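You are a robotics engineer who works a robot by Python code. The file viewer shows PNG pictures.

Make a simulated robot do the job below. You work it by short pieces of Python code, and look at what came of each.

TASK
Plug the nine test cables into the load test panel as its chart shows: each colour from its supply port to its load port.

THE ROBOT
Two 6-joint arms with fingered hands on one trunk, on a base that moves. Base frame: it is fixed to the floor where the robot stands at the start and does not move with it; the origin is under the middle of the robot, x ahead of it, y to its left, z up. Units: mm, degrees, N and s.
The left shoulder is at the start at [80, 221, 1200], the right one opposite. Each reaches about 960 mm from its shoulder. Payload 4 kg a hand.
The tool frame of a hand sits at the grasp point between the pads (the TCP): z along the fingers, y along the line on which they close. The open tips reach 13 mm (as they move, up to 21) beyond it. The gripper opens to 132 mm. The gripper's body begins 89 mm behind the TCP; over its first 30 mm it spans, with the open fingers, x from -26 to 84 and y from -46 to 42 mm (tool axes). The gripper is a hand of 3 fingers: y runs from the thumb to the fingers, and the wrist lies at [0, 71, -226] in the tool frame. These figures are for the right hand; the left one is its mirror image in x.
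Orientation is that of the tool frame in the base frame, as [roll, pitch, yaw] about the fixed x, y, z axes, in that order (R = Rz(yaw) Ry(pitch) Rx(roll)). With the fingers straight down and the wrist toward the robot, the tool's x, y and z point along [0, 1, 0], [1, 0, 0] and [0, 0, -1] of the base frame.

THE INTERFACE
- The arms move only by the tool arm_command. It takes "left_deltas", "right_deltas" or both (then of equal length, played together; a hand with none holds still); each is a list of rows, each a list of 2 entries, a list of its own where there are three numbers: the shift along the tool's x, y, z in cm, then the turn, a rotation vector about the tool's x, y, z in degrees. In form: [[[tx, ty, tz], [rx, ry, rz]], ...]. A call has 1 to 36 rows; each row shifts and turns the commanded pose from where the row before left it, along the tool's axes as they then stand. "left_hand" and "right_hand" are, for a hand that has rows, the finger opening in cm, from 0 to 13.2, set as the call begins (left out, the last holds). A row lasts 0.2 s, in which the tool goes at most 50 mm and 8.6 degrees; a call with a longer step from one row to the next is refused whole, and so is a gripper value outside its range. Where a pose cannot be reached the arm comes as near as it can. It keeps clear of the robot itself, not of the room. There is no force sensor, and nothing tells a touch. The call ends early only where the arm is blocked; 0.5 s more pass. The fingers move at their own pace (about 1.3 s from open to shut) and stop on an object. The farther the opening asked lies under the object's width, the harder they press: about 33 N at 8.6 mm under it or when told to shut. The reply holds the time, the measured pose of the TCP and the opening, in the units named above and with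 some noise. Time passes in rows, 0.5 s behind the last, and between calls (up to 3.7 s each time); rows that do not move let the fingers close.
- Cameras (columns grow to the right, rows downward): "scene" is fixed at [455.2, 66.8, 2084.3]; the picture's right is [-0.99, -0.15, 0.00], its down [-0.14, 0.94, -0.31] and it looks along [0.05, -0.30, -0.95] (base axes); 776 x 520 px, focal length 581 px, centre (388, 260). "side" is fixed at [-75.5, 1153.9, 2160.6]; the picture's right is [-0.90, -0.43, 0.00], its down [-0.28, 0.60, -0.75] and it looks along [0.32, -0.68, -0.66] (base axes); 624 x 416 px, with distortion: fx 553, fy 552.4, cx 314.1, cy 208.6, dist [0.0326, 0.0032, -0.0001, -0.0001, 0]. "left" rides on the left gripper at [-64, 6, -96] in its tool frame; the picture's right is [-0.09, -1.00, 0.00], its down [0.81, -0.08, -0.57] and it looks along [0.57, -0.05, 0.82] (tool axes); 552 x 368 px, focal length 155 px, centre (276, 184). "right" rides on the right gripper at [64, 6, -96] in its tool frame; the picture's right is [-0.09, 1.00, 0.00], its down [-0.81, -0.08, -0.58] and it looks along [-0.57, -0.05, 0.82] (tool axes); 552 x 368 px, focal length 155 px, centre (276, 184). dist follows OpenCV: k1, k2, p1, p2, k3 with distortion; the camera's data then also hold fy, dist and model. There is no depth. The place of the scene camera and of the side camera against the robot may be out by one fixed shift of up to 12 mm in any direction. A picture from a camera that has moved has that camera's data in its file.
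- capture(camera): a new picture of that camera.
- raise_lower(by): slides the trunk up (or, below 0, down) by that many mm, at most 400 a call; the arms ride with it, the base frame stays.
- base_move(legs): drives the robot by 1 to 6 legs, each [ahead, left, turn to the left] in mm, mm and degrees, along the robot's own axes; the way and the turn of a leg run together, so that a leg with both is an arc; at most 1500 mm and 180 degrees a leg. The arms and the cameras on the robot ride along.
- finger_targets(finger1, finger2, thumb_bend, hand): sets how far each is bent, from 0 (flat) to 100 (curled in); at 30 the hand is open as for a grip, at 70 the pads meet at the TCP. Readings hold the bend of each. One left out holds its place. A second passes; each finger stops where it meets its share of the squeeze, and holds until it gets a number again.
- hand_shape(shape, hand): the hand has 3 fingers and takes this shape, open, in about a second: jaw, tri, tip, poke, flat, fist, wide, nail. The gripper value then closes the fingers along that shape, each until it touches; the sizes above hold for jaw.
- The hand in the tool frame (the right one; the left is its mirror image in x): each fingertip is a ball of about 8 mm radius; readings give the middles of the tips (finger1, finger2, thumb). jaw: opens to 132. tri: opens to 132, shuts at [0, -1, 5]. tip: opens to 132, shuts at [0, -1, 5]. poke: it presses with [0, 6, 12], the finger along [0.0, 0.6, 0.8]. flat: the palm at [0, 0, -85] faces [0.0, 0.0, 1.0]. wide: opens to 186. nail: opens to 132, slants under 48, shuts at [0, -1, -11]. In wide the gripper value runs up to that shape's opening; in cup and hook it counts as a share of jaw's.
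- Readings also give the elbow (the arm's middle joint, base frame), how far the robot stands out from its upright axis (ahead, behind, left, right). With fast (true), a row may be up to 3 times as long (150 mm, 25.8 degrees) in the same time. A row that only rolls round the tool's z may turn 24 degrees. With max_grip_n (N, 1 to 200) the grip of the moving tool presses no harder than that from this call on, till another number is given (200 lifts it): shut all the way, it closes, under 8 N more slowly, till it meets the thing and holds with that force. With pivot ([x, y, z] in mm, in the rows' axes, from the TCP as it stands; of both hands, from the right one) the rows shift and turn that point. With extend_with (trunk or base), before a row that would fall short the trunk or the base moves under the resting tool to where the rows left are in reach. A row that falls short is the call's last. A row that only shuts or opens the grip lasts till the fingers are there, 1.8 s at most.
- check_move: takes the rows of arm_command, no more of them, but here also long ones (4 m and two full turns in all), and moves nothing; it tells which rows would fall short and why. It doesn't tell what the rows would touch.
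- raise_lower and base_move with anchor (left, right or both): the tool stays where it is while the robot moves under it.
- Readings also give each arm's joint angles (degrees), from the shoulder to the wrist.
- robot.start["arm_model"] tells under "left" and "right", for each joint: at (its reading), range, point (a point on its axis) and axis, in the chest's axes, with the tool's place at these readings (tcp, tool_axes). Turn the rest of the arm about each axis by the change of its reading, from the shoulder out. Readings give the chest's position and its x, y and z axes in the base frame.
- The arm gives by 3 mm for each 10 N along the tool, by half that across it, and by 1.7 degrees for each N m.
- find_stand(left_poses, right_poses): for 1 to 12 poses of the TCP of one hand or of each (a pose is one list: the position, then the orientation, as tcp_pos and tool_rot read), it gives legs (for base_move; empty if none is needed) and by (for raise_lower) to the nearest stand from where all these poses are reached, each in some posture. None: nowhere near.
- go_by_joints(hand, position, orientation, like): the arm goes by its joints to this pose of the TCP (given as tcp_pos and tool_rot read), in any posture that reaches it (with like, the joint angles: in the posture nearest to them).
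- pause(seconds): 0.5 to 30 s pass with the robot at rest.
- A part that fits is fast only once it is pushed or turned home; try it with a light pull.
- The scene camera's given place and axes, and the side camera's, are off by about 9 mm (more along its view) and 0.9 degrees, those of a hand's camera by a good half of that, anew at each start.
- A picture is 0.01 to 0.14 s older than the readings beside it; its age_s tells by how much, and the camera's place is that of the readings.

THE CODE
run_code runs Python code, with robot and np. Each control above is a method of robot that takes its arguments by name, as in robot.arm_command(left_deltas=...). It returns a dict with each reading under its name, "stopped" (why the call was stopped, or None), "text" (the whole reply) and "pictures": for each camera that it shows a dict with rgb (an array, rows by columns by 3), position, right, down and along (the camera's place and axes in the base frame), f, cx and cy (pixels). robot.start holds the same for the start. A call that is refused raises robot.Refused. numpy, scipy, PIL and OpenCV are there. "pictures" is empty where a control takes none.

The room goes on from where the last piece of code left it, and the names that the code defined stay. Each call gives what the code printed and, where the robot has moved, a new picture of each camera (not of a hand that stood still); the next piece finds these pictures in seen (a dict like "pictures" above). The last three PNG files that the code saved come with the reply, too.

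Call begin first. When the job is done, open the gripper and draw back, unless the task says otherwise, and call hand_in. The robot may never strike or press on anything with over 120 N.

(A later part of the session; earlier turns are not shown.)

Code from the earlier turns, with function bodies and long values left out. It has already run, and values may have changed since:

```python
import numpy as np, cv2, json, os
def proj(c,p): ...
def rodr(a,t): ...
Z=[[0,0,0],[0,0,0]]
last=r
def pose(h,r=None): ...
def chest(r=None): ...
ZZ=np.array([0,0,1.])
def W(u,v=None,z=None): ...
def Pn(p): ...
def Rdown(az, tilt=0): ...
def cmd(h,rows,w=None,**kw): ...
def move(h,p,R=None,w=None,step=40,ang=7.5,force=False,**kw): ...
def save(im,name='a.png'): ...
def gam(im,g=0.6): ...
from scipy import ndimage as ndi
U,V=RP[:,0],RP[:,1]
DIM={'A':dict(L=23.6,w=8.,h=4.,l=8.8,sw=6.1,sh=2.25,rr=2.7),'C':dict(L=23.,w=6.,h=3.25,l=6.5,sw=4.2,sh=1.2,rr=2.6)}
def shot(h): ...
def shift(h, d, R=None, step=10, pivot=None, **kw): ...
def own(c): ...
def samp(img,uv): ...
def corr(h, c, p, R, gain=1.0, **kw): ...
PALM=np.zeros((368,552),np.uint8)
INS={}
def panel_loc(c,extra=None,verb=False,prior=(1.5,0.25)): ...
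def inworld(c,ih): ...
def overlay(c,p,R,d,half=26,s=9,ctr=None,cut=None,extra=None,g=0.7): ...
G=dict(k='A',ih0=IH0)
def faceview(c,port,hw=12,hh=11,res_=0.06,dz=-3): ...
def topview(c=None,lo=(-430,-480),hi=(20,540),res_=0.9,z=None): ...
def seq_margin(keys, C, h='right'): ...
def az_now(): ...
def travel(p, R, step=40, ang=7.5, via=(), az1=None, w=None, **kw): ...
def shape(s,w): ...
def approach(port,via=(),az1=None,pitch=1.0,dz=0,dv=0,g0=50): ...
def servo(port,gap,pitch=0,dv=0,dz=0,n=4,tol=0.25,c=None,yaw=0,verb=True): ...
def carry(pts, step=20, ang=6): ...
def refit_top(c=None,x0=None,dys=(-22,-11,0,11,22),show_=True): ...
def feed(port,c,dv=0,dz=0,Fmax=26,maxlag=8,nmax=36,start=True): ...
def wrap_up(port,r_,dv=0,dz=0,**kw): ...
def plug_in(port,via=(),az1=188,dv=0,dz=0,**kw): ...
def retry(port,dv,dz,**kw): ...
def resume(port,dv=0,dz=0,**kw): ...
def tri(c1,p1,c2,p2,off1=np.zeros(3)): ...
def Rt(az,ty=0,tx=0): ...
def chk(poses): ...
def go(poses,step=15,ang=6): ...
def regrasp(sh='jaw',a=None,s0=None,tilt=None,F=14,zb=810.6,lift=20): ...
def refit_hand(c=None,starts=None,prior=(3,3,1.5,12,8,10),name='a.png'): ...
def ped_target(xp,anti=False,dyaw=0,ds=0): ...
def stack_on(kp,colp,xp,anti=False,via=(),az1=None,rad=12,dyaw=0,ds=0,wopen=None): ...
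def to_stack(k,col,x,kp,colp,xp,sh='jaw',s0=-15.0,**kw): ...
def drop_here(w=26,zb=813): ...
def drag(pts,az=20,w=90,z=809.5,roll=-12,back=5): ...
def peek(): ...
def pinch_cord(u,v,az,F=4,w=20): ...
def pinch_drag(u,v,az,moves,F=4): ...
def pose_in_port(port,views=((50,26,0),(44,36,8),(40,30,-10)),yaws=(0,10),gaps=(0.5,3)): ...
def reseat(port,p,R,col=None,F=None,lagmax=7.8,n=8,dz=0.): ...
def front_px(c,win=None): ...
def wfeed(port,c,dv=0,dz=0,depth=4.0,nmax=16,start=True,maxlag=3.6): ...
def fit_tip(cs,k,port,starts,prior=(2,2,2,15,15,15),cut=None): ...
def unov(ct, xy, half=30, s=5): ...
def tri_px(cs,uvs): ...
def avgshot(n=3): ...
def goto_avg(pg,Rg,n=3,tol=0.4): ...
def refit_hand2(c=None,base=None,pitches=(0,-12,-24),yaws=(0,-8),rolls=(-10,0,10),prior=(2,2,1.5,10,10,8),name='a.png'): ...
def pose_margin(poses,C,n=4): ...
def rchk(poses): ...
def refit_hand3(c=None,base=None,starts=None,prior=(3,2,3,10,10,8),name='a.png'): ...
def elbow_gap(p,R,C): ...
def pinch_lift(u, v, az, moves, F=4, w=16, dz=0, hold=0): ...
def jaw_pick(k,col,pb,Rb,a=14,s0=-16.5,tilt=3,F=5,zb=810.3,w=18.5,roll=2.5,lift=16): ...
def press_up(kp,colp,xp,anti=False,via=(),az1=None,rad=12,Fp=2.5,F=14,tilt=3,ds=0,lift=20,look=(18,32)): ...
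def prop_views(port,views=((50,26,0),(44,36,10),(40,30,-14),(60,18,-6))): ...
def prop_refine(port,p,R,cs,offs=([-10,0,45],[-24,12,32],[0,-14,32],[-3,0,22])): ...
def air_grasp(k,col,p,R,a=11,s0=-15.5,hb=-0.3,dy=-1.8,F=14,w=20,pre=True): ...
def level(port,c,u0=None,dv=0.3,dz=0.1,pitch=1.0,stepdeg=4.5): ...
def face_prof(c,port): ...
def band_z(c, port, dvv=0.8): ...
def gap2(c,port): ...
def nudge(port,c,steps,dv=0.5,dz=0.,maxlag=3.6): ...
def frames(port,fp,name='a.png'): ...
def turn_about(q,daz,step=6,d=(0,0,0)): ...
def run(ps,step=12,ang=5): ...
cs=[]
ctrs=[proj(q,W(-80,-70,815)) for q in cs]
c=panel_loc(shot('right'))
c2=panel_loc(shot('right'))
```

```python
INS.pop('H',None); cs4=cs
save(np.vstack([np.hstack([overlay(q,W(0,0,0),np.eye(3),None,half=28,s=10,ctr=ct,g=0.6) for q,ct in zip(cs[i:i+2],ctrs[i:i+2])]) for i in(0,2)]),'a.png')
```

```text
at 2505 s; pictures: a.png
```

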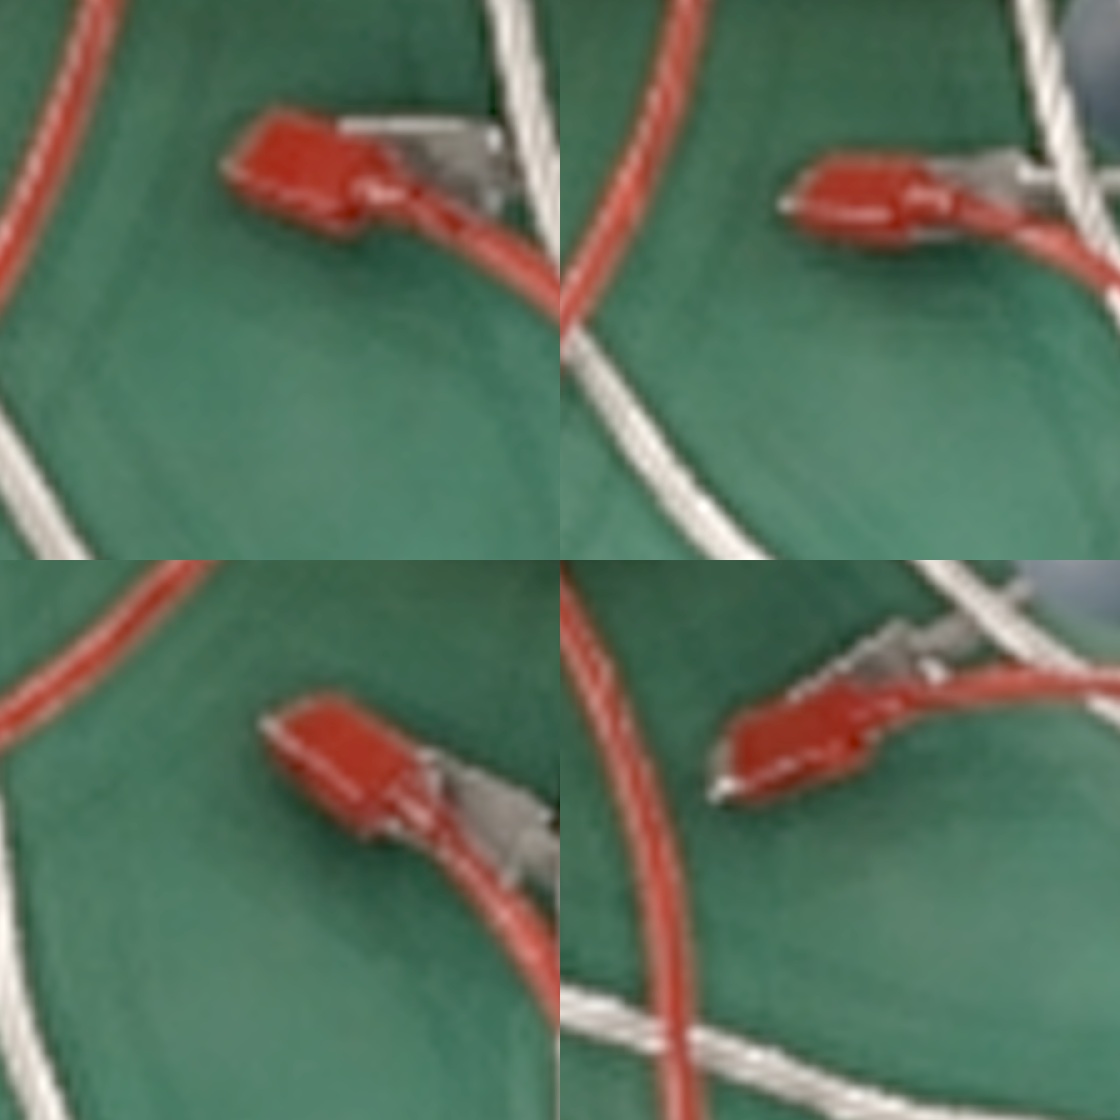

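```python
tp_=tri_px(cs,[unov(ct,xy,28,10) for ct,xy in zip(ctrs,[(228,165),(225,205),(268,160),(158,235)])]); rr_=tri_px(cs,[unov(ct,xy,28,10) for ct,xy in zip(ctrs,[(372,187),(365,197),(412,252),(320,162)])]); print(Pn(tp_),Pn(rr_))
def colmask(im,col):
    a=im.astype(np.float32)+8; R_,G_,B_=a[...,0],a[...,1],a[...,2]
    if col=='r': return np.clip((R_/G_-1.15)/0.5,0,1)
    if col=='b': return np.clip((B_/G_-1.05)/0.4,0,1)*(B_/R_>1.7)
    return np.clip((R_/G_-0.72)/0.2,0,1)*(R_/G_<1.2)*(B_/G_>0.8)*np.clip((G_-70)/40,0,1)
def hull(cs,lo=(-260,-260),hi=(-10,40),zs=np.arange(802,930,2.),res_=1.0,cols='rwb',need=3):
    us=np.arange(hi[0],lo[0],-res_); vs=np.arange(hi[1],lo[1],-res_); UU,VV=np.meshgrid(us,vs,indexing='ij'); out={}
    M=[{k:cv2.dilate(colmask(q['rgb'],k),np.ones((2,2))) for k in cols} for q in cs]; OC=[(ndi.binary_dilation(own(q)|PALM,iterations=4)).astype(np.float32) for q in cs]
    vol={k:np.zeros((len(zs),)+UU.shape,np.float32) for k in cols}
    for i,z in enumerate(zs):
        Pw=W(np.stack([UU,VV,np.full_like(UU,z)],-1).reshape(-1,3)); acc={k:0 for k in cols}; n=0
        for q,m,oc in zip(cs,M,OC):
            uv=proj(q,Pw).reshape(*UU.shape,2).astype(np.float32); ok=(cv2.remap(1-oc,uv[...,0],uv[...,1],cv2.INTER_NEAREST)>0.5)&(((Pw-q['position'])@q['along']).reshape(UU.shape)>20); n=n+ok
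            for k in cols: acc[k]=acc[k]+ok*cv2.remap(m[k],uv[...,0],uv[...,1],cv2.INTER_LINEAR)
        for k in cols: vol[k][i]=np.where(n>=need,acc[k]/(n+0.5),0)
    pts={}
    for k in cols:
        v_=ndi.gaussian_filter(vol[k],(0.7,0.7,0.7)); mx=(v_==ndi.maximum_filter(v_,(9,1,1)))&(v_>0.6); iz,iu,iv=np.nonzero(mx); pts[k]=np.c_[us[iu],vs[iv],zs[iz],v_[mx]]
    return pts
def hullpic(pts,lo=(-260,-260),hi=(-10,40),s=3.4):
    im=np.full((int((hi[0]-lo[0])*s),int((hi[1]-lo[1])*s),3),40,np.uint8); T=lambda u,v:(int((hi[1]-v)*s),int((hi[0]-u)*s))
    for v in range(-500,600,50):
        cv2.line(im,T(hi[0],v),T(lo[0],v),(70,70,70)); cv2.putText(im,str(v),(T(0,v)[0]-12,im.shape[0]-4),0,0.4,(255,255,0))
    for u in range(-400,1,50): cv2.line(im,T(u,hi[1]),T(u,lo[1]),(70,70,70)); cv2.putText(im,str(u),(2,T(u,0)[1]),0,0.4,(255,255,0))
    C={'r':(255,70,70),'w':(230,230,230),'b':(90,130,255)}
    for k,P_ in pts.items():
        for u,v,z,_ in P_[np.argsort(P_[:,2])]: cv2.circle(im,T(u,v),2,tuple(int(t*0.7) for t in C[k]),-1)
    for k,P_ in pts.items():
        done=[]
        for u,v,z,s_ in P_[np.argsort(-P_[:,3])]:
            if all(np.hypot(u-a,v-b)>16 or abs(z-c_)>25 for a,b,c_ in done): done.append((u,v,z)); cv2.putText(im,'%d'%(z-800),(T(u,v)[0]+7,T(u,v)[1]+4),0,0.45,C[k],1)
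    return im
pts=hull(cs+[c,c2]); save(hullpic(pts),'a.png')
```

```text
[-60.81 -63.34 802.06] [-73.02 -83.94 825.74]
at 2505 s; pictures: a.png
```

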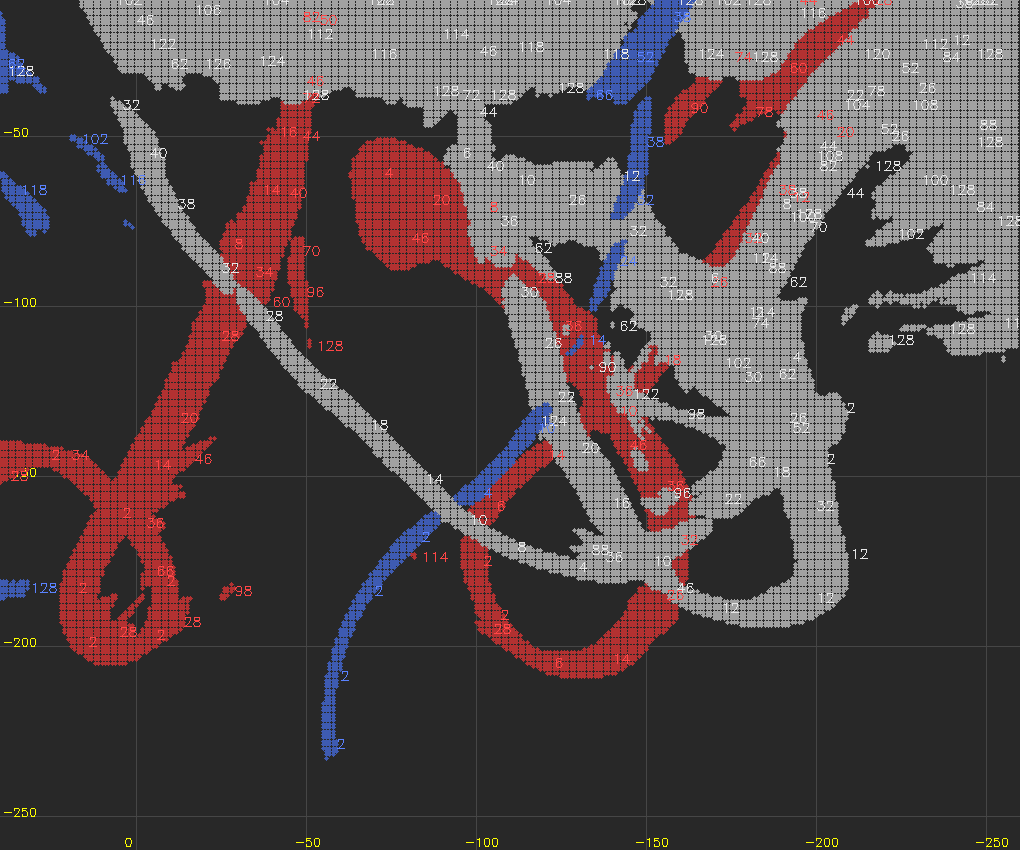

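```python
travel(W(-135,-140,960),Rdown(215),via=[W(-90,-175,975)],az1=215,step=25); cmd('right',[Z],w=30); hs=[]
for u,v,z,az in ((-150,-120,925,215),(-175,-120,915,180),(-150,-135,905,245),(-120,-110,915,255)):
    travel(W(u,v,z),Rdown(az),az1=az,step=25); hs.append(panel_loc(shot('right')))
def cord_height(cs,col,u,v,rad=14,zs=np.arange(802,900,1.)):
    g=np.mgrid[-rad:rad+.1:.5,-rad:rad+.1:.5].reshape(2,-1).T; g=g[np.hypot(*g.T)<=rad]; M=[cv2.GaussianBlur(colmask(q['rgb'],col),(0,0),0.8) for q in cs]; OC=[own(q) for q in cs]; best=[]
    for z in zs:
        Pw=W(np.c_[g+[u,v],np.full(len(g),z)]); acc=0;n=0
        for q,m,oc in zip(cs,M,OC):
            uv=proj(q,Pw); ok=samp(oc.astype(np.float32),uv)<0.1; acc=acc+ok*np.log(samp(m.astype(np.float32),uv)+0.05); n=n+ok
        s=np.exp(acc/np.maximum(n,1))*(n>=3); k=s>0.6*s.max() if s.max()>0 else s>=0
        best.append(((s**2).sum(),z,s))
    sc_,z,s=max(best,key=lambda t:t[0]); w=s**4; m=(g*w[:,None]).sum(0)/w.sum(); C_=np.cov((g-m).T,aweights=w+1e-9); d=np.linalg.eigh(C_)[1][:,1]
    return np.r_[m+[u,v],z].round(1),round(np.degrees(np.arctan2(d[1],d[0]))%180),round(float(s.max()),2)
for q_ in((-95,-115),(-115,-133),(-135,-146),(-160,-158)): print('r',cord_height(hs+cs,'r',*q_,rad=10))
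for q_ in((-75,-108),(-110,-118),(-135,-128),(-70,-140),(-100,-160),(-135,-185),(-100,-195),(-140,-200)): print('w',q_,cord_height(hs+cs,'w',*q_,rad=9,zs=np.arange(802,915,1.5)))
```

```text
r (array([ -96.2, -115.4,  834. ]), 47, 1.02)
r (array([-115.7, -131.9,  836. ]), 38, 1.02)
r (array([-134.7, -145. ,  835. ]), 30, 1.02)
r (array([-160.5, -157.4,  833. ]), 11, 1.03)
w (-75, -108) (array([ -74.8, -106.2,  833.5]), 17, 1.02)
w (-110, -118) (array([-110.8, -118.2,  826. ]), 15, 1.03)
w (-135, -128) (array([-135.5, -126.1,  820. ]), 25, 1.03)
w (-70, -140) (array([ -73.1, -138.7,  830.5]), 60, 1.01)
w (-100, -160) (array([-100.4, -158.6,  830.5]), 38, 1.03)
w (-135, -185) (array([-133. , -189.2,  826. ]), 26, 1.04)
w (-100, -195) (array([-100.7, -194.4,  853. ]), 126, 0.32)
w (-140, -200) (array([-141.2, -195.3,  844. ]), 1, 1.04)
at 2514 s; pictures: scene, right, side
```

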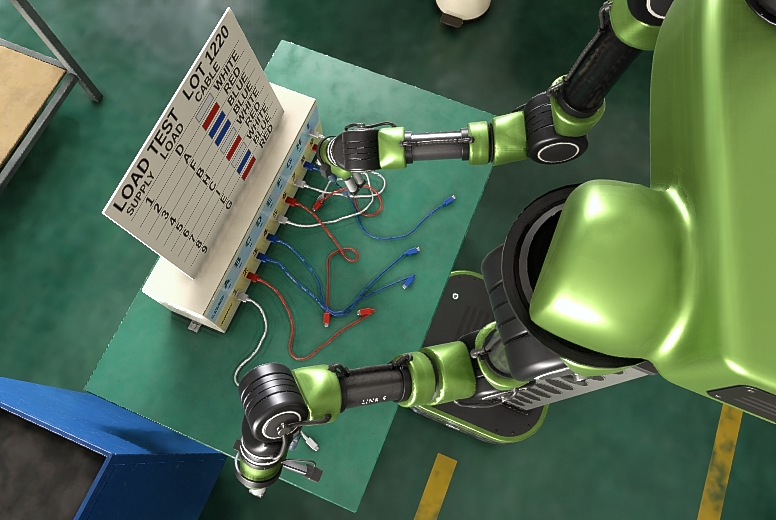

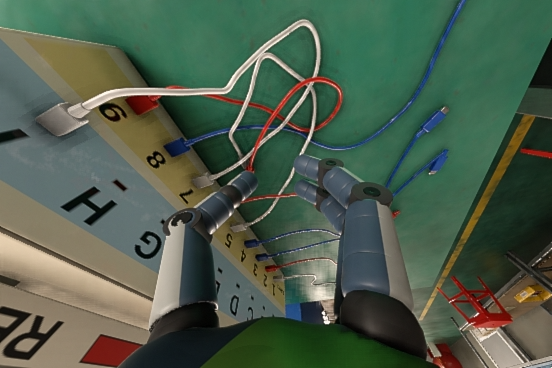

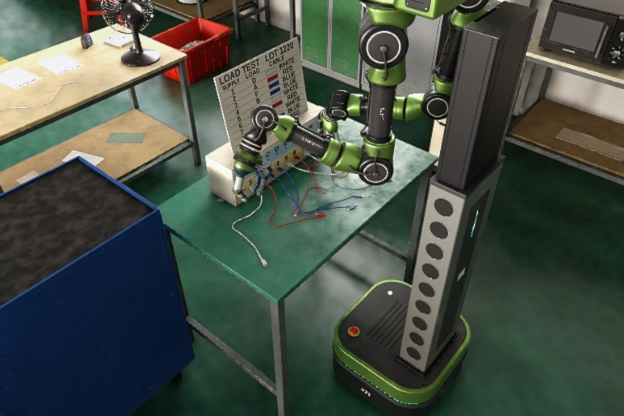

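```python
travel(W(-135,-145,890),Rdown(222),az1=222,step=20); cmd('right',[Z],w=12); move('right',W(-135,-145,852),step=10); c=panel_loc(shot('right'))
corr('right',c,W(-135,-145,838.5),Rdown(222)); cmd('right',[Z,Z],w=0,max_grip_n=6); print(last['right_grip_width'])
carry([(-145,-150,880,222),(-175,-170,930,215)],step=10); c=panel_loc(shot('right'))
```

```text
0.2
at 2524 s; pictures: scene, right, side
```

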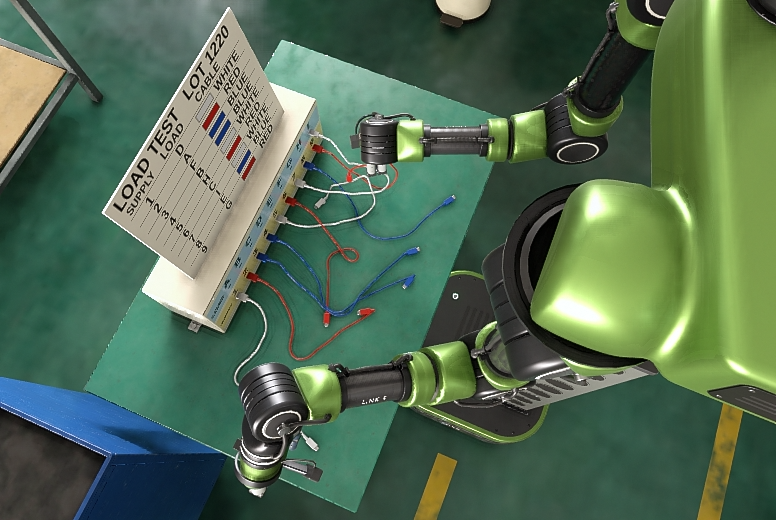

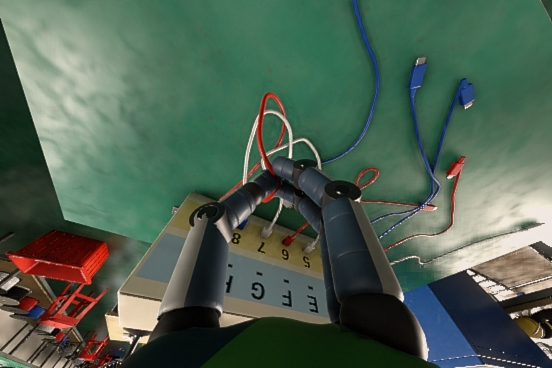

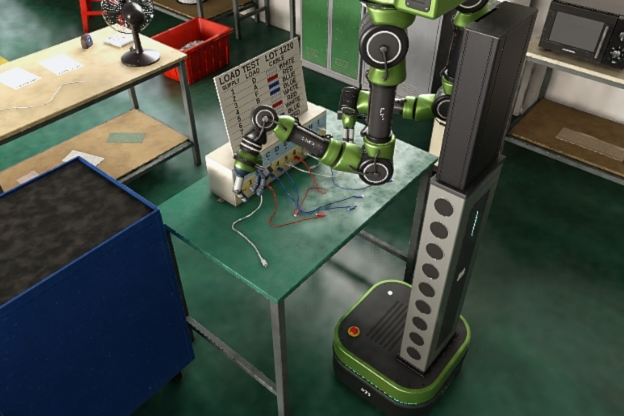

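```python
carry([(-225,-190,945,205),(-240,-250,940,185),(-238,-290,915,160)],step=10,ang=5); c=shot('right'); im1=cv2.resize(c['rgb'],None,fx=1.5,fy=1.5)
carry([(-240,-298,870,135),(-240,-300,835,115),(-240,-300,818,110)],step=8,ang=5); c=shot('right'); save(np.vstack([im1,cv2.resize(c['rgb'],None,fx=1.5,fy=1.5)]),'a.png')
```

```text
at 2535 s; pictures: scene, right, side, a.png
```

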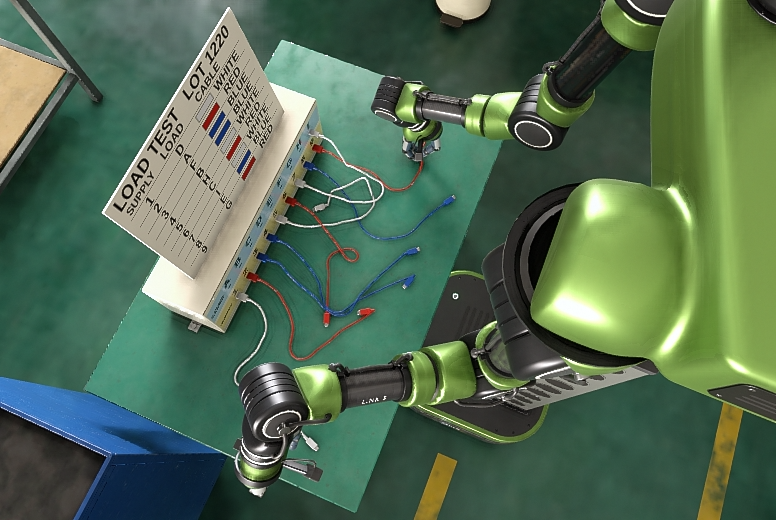

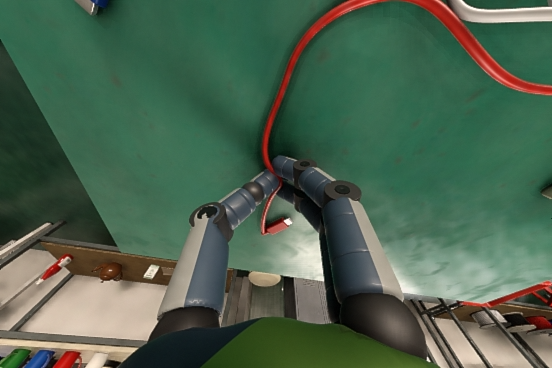

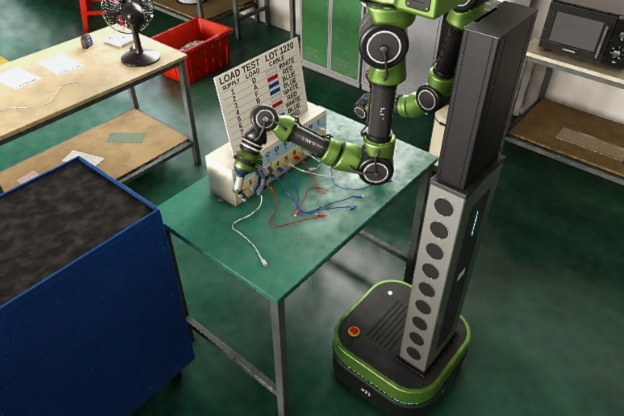

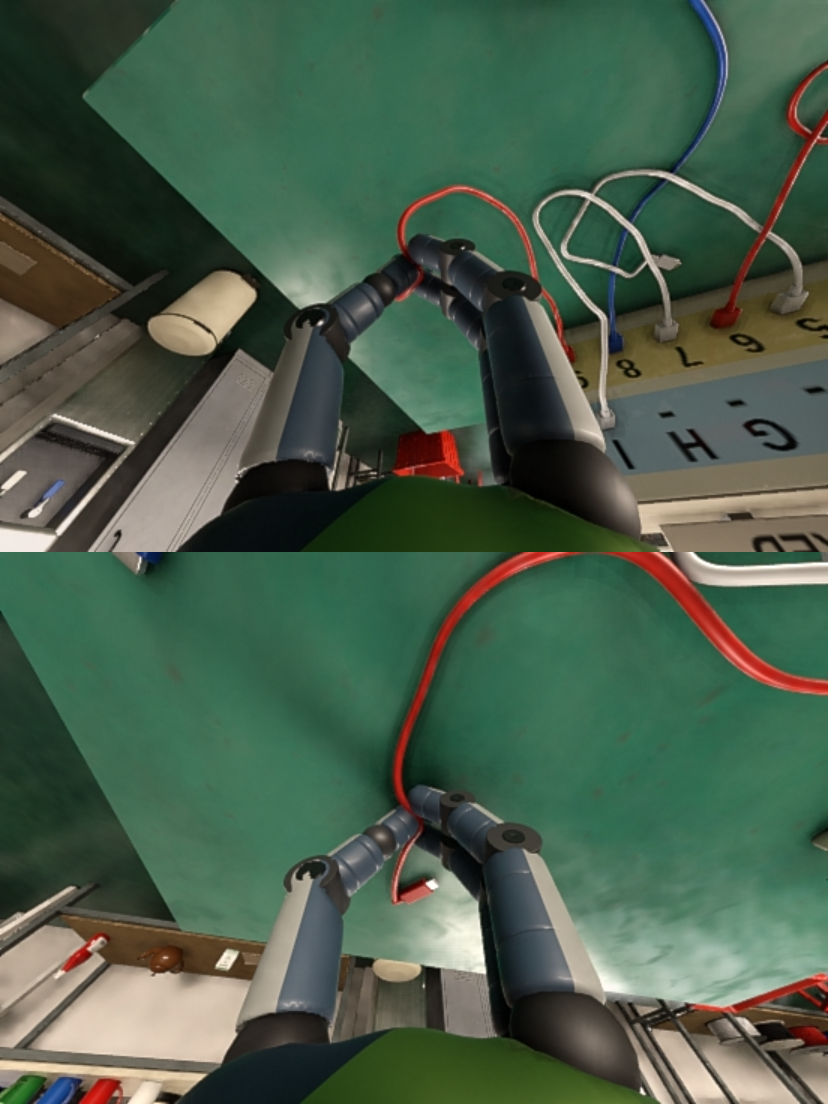

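```python
print([ (z,round(seq_margin([(-235,-330,z,az)],chest()))) for z,az in((870,120),(890,130),(900,140),(910,150))])
carry([(-238,-320,850,120),(-232,-350,895,140)],step=10,ang=5); cmd('right',[Z]*8); c=shot('right'); save(overlay(c,W(0,0,0),np.eye(3),None,half=70,s=5,ctr=(276,190)),'a.png')
save(cv2.resize(robot.capture(camera='left')['pictures']['left']['rgb'],None,fx=1,fy=1),'b.png')
```

```text
[(870, 7), (890, 7), (900, 10), (910, 14)]
at 2539 s; pictures: scene, right, side, a.png, b.png
```

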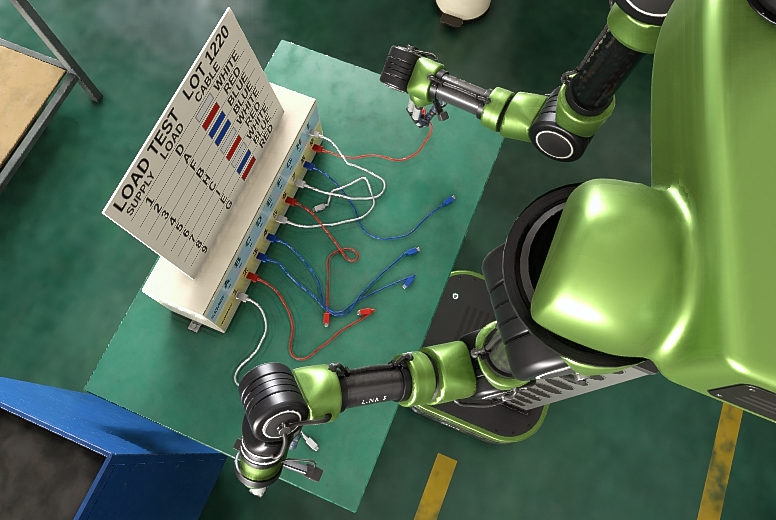

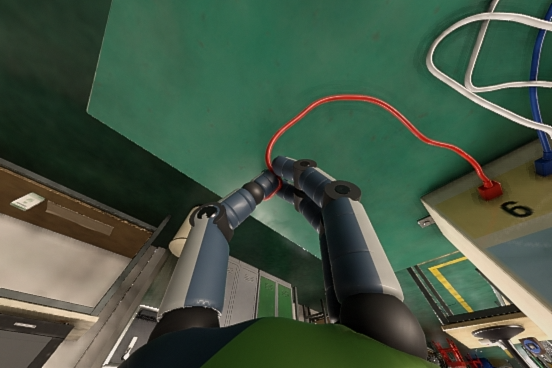

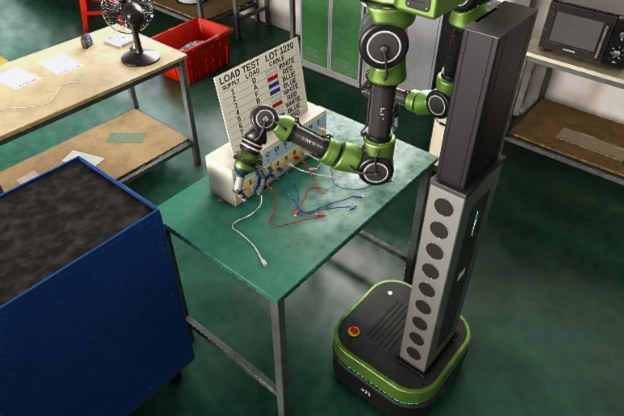

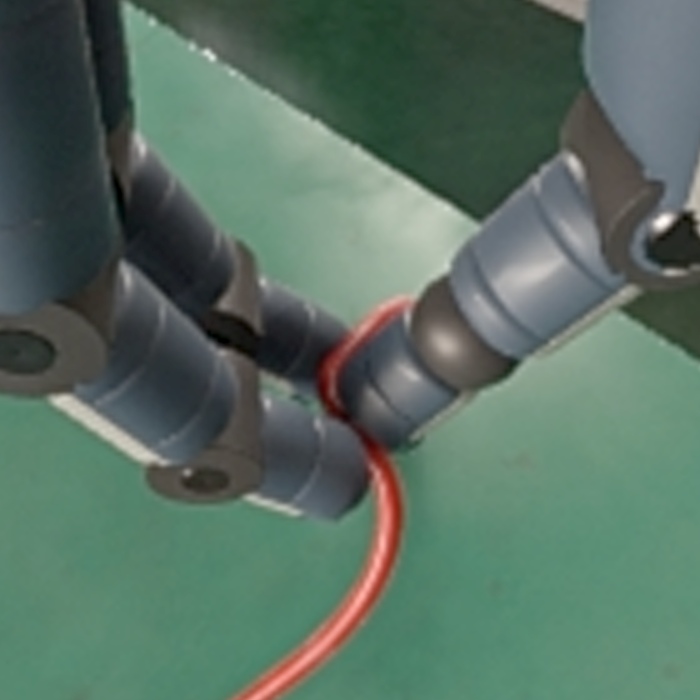

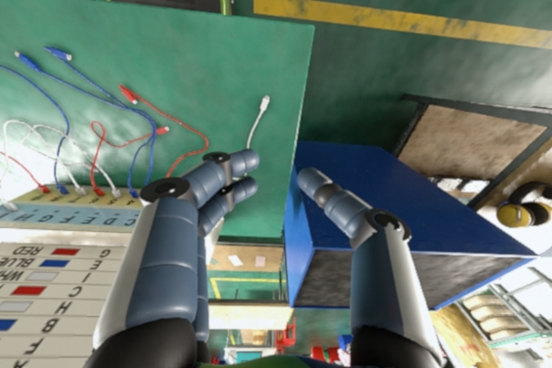

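```python
carry([(-238,-335,868,136),(-248,-305,840,130),(-262,-268,818,125)],step=8,ang=5); c=shot('right'); cmd('right',[Z],w=22,max_grip_n=30); shift('right',ZZ*30,step=10)
go([(W(-255,-320,860),Rdown(135))],step=25); c=shot('right'); save(topview(c,lo=(-380,-480),hi=(-130,-170),res_=0.45),'a.png')
```

```text
at 2546 s; pictures: scene, right, side, a.png
```

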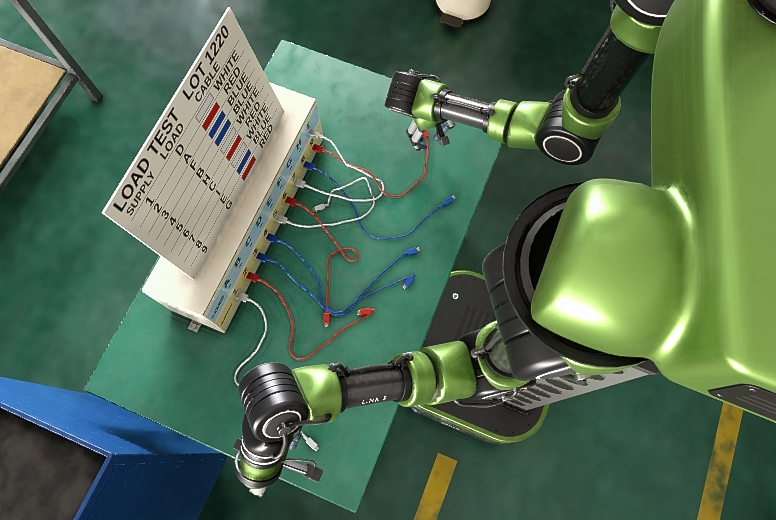

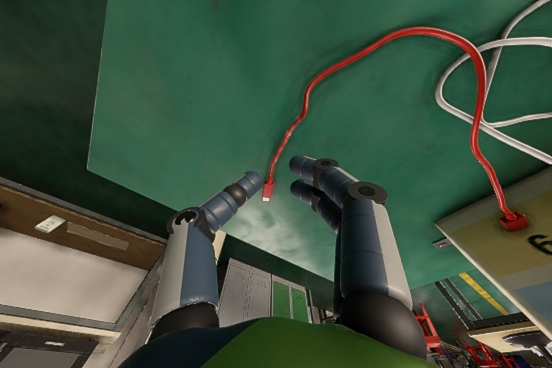

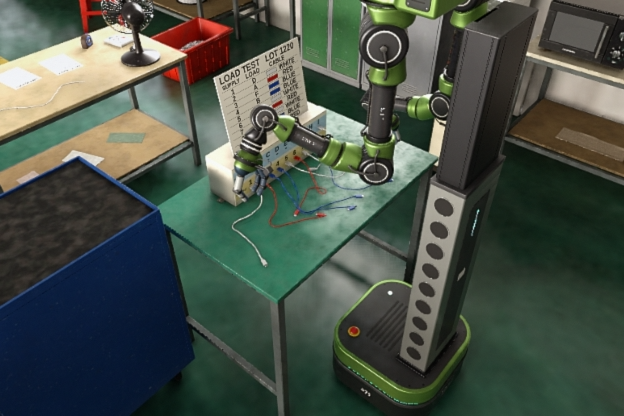

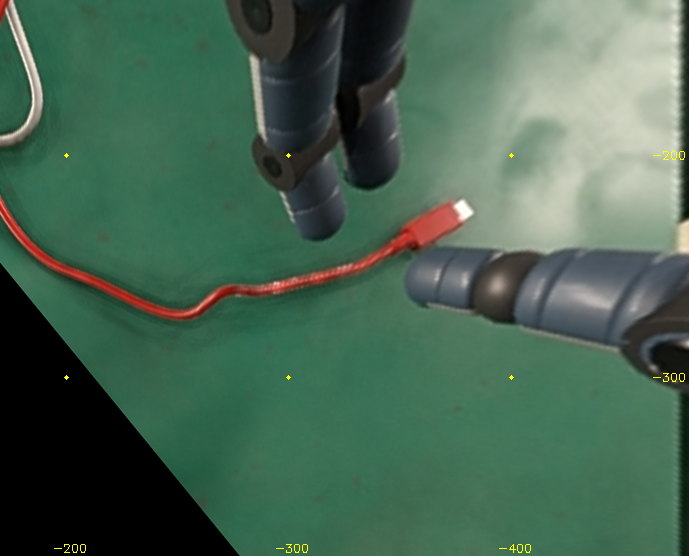

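```python
xr3=np.array([-226.,-376,-62]); travel(W(-170,-120,940),Rdown(186),via=[(W(-255,-300,905),150),(W(-230,-200,945),175)],az1=186,step=25); cmd('right',[Z],w=40); hs=[panel_loc(shot('right'))]
for u,v,z,az in ((-110,-85,915,186),(-65,-85,915,186),(-95,-60,910,230),(-95,-100,910,255)):
    travel(W(u,v,z),Rdown(az),az1=az,step=25); hs.append(panel_loc(shot('right')))
ctrs=[proj(q,W(-65,-90,812)) for q in hs]
save(np.vstack([np.hstack([overlay(q,W(0,0,0),np.eye(3),None,half=40,s=6,ctr=ct,g=0.6) for q,ct in zip(hs[i:i+2],ctrs[i:i+2])]) for i in(1,3)]),'a.png')
save(topview(hs[1],lo=(-260,-260),hi=(0,40),res_=0.4,z=825),'b.png')
```

```text
at 2556 s; pictures: scene, right, side, a.png, b.png
```

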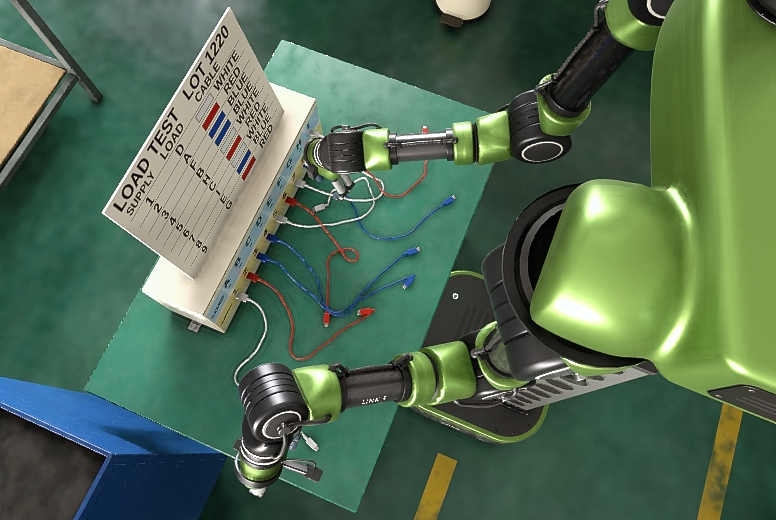

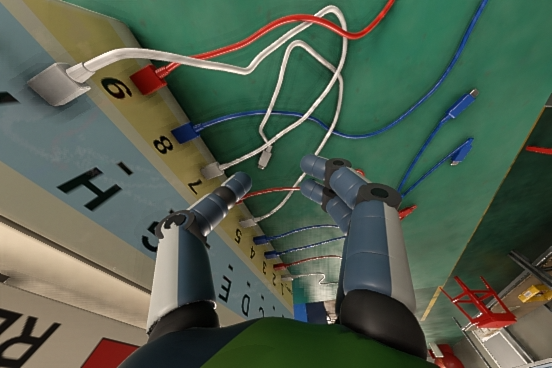

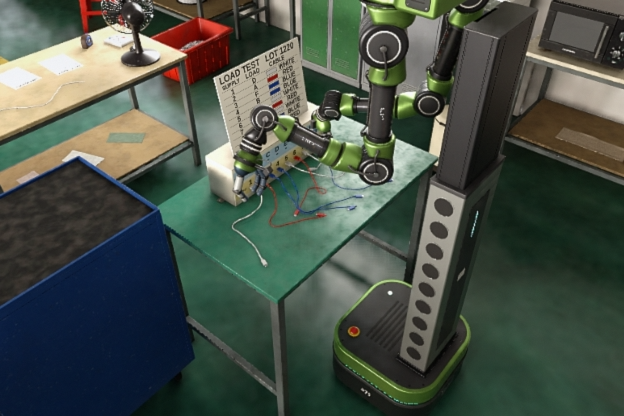

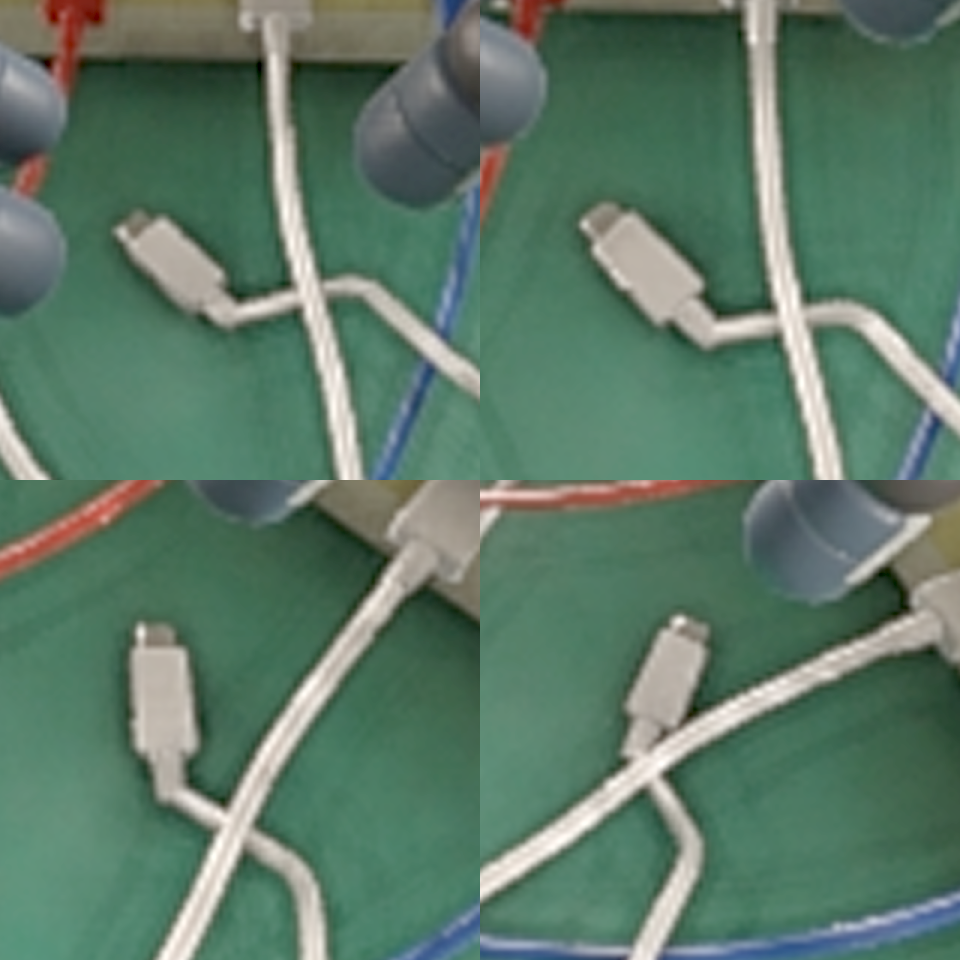

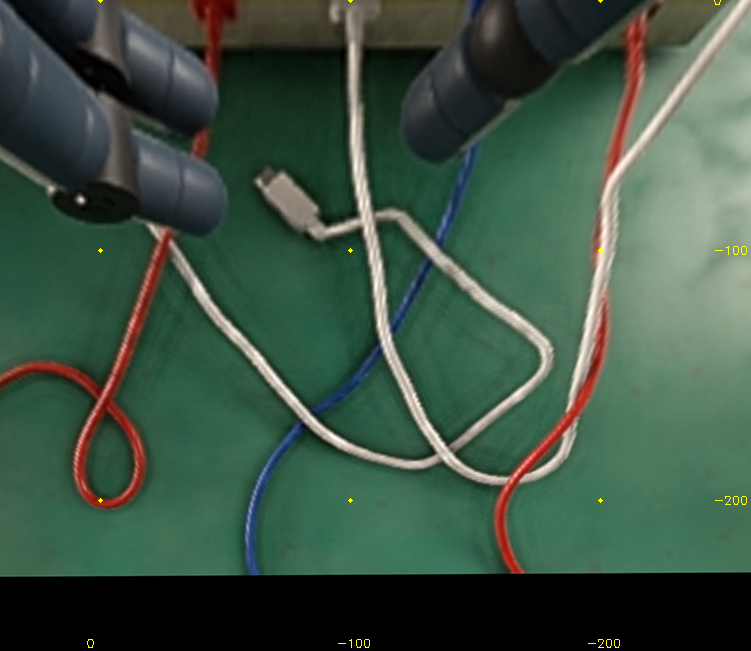

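```python
for q_ in((-85,-120),(-105,-137),(-118,-152),(-130,-170),(-150,-175),(-175,-150),(-100,-110),(-130,-114),(-75,-198),(-100,-197),(-130,-192),(-170,-188)): print('w',q_,cord_height(hs,'w',*q_,rad=7,zs=np.arange(802,905,1.5)))
for q_ in((-75,-143),(-100,-133),(-125,-120)): print('b',cord_height(hs,'b',*q_,rad=9))
for q_ in((-80,-200),(-130,-197),(-170,-182)): print('r',cord_height(hs,'r',*q_,rad=9))
```

```text
w (-85, -120) (array([ -85.4, -120.3,  820. ]), 63, 1.01)
w (-105, -137) (array([-104.4, -137.5,  824.5]), 47, 1.03)
w (-118, -152) (array([-117.9, -152.1,  824.5]), 48, 1.04)
w (-130, -170) (array([-131.1, -169.1,  826. ]), 52, 1.04)
w (-150, -175) (array([-147.3, -178. ,  824.5]), 147, 1.04)
w (-175, -150) (array([-175.4, -150.8,  809.5]), 129, 1.03)
w (-100, -110) (array([-100.5, -107.7,  832. ]), 13, 1.04)
w (-130, -114) (array([-130.3, -113.2,  824.5]), 13, 1.04)
w (-75, -198) (array([ -73.4, -195.7,  899.5]), 63, 1.02)
w (-100, -197) (array([ -99.5, -197.1,  893.5]), 108, 0.45)
w (-130, -192) (array([-130.6, -187.9,  838. ]), 169, 0.73)
w (-170, -188) (array([-173.2, -189.5,  824.5]), 163, 0.55)
b (array([ -76. , -143.4,  829. ]), 162, 0.79)
b (array([ -96.6, -136.2,  822. ]), 155, 0.77)
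b (array([-123., -123.,  811.]), 154, 0.84)
r (array([ -74.8, -196.1,  839. ]), 161, 1.02)
r (array([-129.7, -195.6,  835. ]), 179, 0.88)
r (array([-170. , -182.1,  832. ]), 143, 0.57)
at 2556 s; pictures: none, as the robot has not moved
```

```python
travel(W(-118,-152,905),Rdown(235),az1=235,step=20); cmd('right',[Z],w=11); move('right',W(-118,-152,845),step=10); c=panel_loc(shot('right'))
corr('right',c,W(-118,-152,828),Rdown(235)); cmd('right',[Z,Z],w=0,max_grip_n=5); print(last['right_grip_width'])
carry([(-135,-163,836,232),(-155,-165,850,222)],step=6); c=panel_loc(shot('right')); save(overlay(c,W(0,0,0),np.eye(3),None,half=90,s=5,ctr=(276,170)),'a.png')
```

```text
0.0
at 2565 s; pictures: scene, right, side, a.png
```

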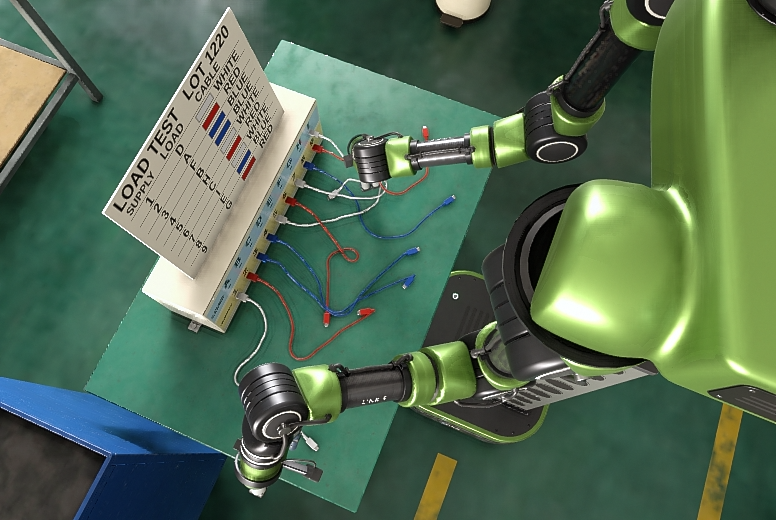

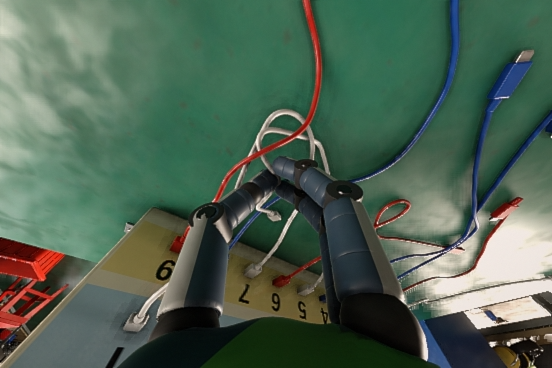

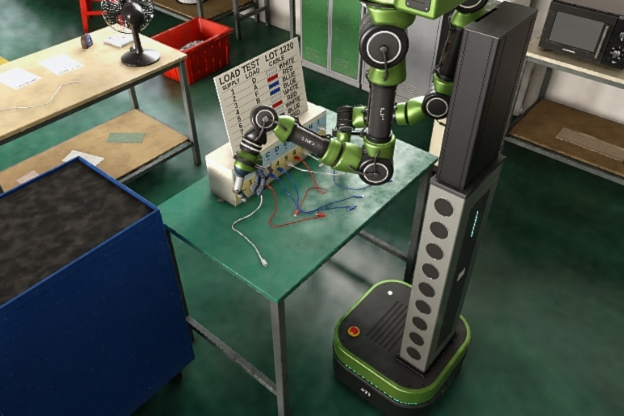

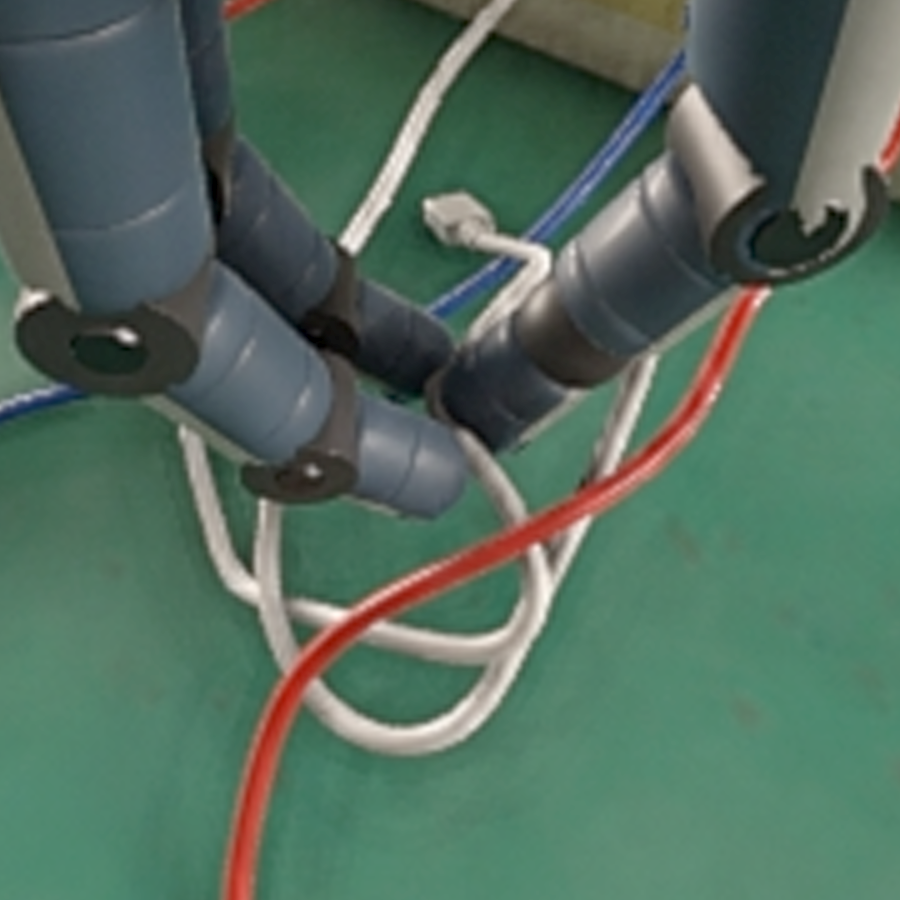

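```python
carry([(-155,-168,895,222),(-170,-140,925,205),(-215,-105,930,175)],step=8,ang=5); c=panel_loc(shot('right')); save(overlay(c,W(0,0,0),np.eye(3),None,half=110,s=4,ctr=(290,170)),'a.png')
```

```text
at 2570 s; pictures: scene, right, side, a.png
```

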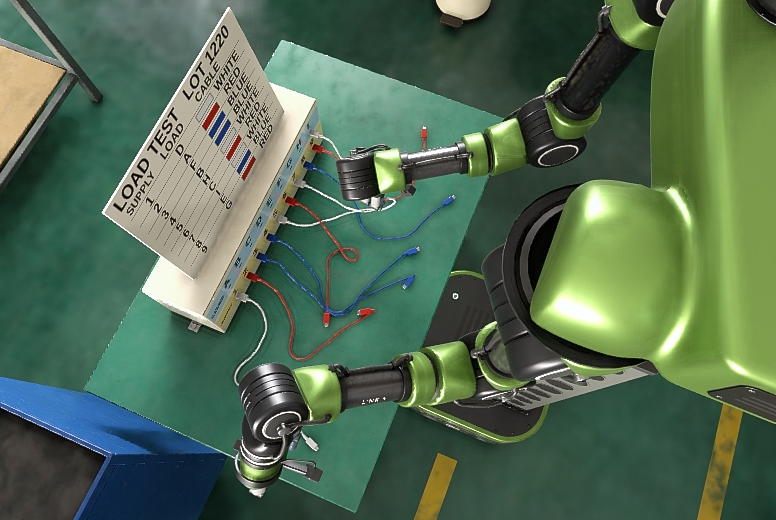

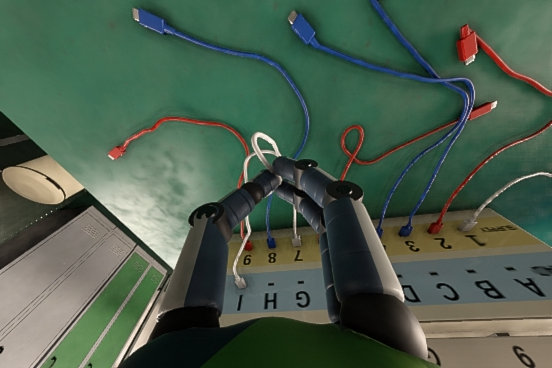

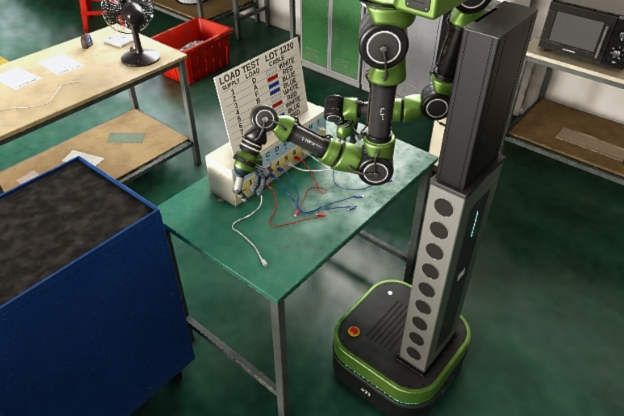

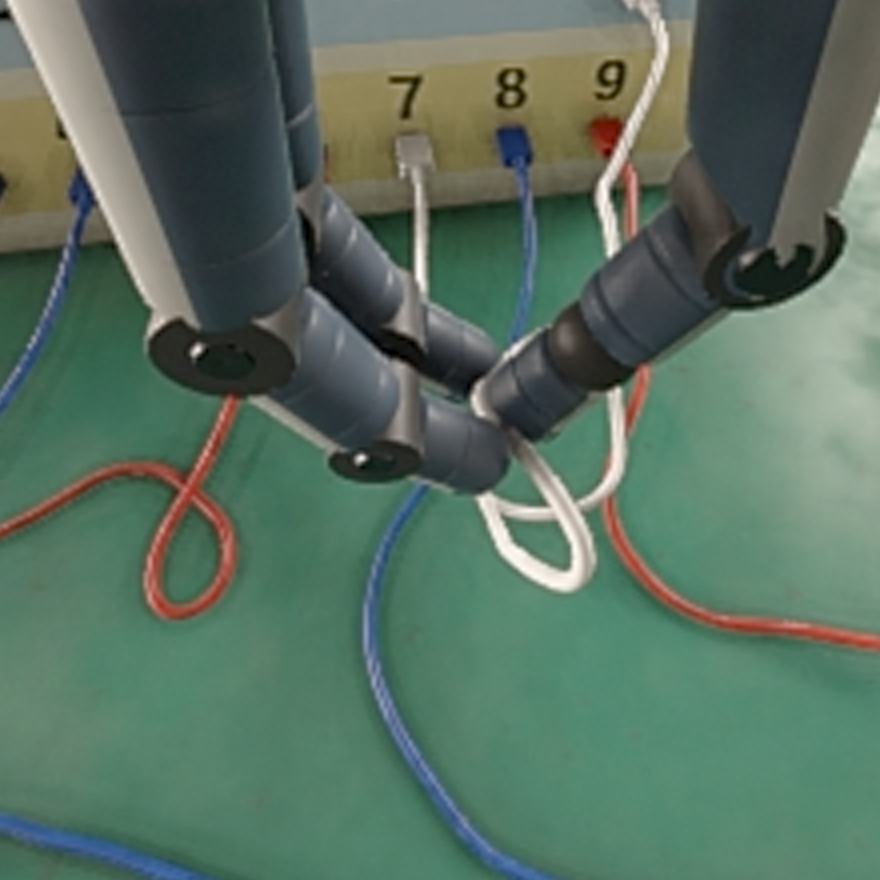

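```python
keys=[(-245,-130,915,150),(-268,-160,885,128),(-262,-148,858,110),(-248,-125,835,90),(-228,-100,818,72)]
print(seq_margin(keys,chest())); carry(keys,step=8,ang=5); cmd('right',[Z],w=20,max_grip_n=30); shift('right',ZZ*20,step=10)
go([(W(-270,-165,838),Rdown(72))],step=25); cmd('right',[Z],w=40); c=shot('right'); save(topview(c,lo=(-400,-300),hi=(-150,-20),res_=0.4),'a.png')
```

```text
-2.939803259010432
Traceback (most recent call last):
  File "code300", line 2, in <module>
    print(seq_margin(keys,chest())); carry(keys,step=8,ang=5); cmd('right',[Z],w=20,max_grip_n=30); shift('right',ZZ*20,step=10)
                                     ~~~~~^^^^^^^^^^^^^^^^^^^
  File "code107", line 5, in carry
    return travel(W(*pts[-1][:3]),Rdown(pts[-1][3])@L,via=[(W(*p[:3]),p[3]) for p in pts[:-1]],az1=pts[-1][3],step=step,ang=ang)
  File "code73", line 52, in travel
    if worst<1 or gap<-3: raise RuntimeError(f'travel: joint margin {worst:.1f}, clearance {gap:.0f}, az {a0:.0f}->{a1:.0f}, q={q}')
                          ^^^^^^^^^^^^^^^^^^^^^^^^^^^^^^^^^^^^^^^^^^^^^^^^^^^^^^^^^^^^^^^^^^^^^^^^^^^^^^^^^^^^^^^^^^^^^^^^^^^^^^^^^^
RuntimeError: travel: joint margin -3.5, clearance 117, az 176->72, q=[-17.27   8.61   0.    56.43  22.36 -99.07  31.69]
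at 2570 s; pictures: none, as the robot has not moved
```

```python
def leanR(az,b): return rodr(V,-np.radians(b))@Rdown(az)   # b>0: top of the hand toward the robot
def lpath(keys):
    ps=[]; p0,R0=pose('right'); k0=np.r_[Pn(p0),az_now(),np.degrees(np.arcsin(np.clip(R0[:,2]@U,-1,1)))]
    for k in keys:
        k=np.array(k,float); n=max(1,int(np.ceil(abs(k[3]-k0[3])/20)))
        for s in np.arange(1,n+1)/n: kk=k0+(k-k0)*s; ps.append((W(kk[:3]),leanR(kk[3],kk[4])))
        k0=k
    return ps
ps=lpath([(-245,-130,915,150,6),(-268,-160,885,128,12),(-262,-148,858,110,12),(-248,-125,835,90,10),(-228,-100,818,72,4)]); print(chk(ps))
run(ps,step=8); cmd('right',[Z],w=20,max_grip_n=30); shift('right',ZZ*20,step=10)
run(lpath([(-270,-165,842,72,6)]),step=25); cmd('right',[Z],w=40); c=shot('right'); save(topview(c,lo=(-400,-300),hi=(-150,-20),res_=0.4),'a.png')
```

```text
{'joint': 1, 'table': 3, 'panel': 134, 'arm': 261}
at 2580 s; pictures: scene, right, side, a.png
```

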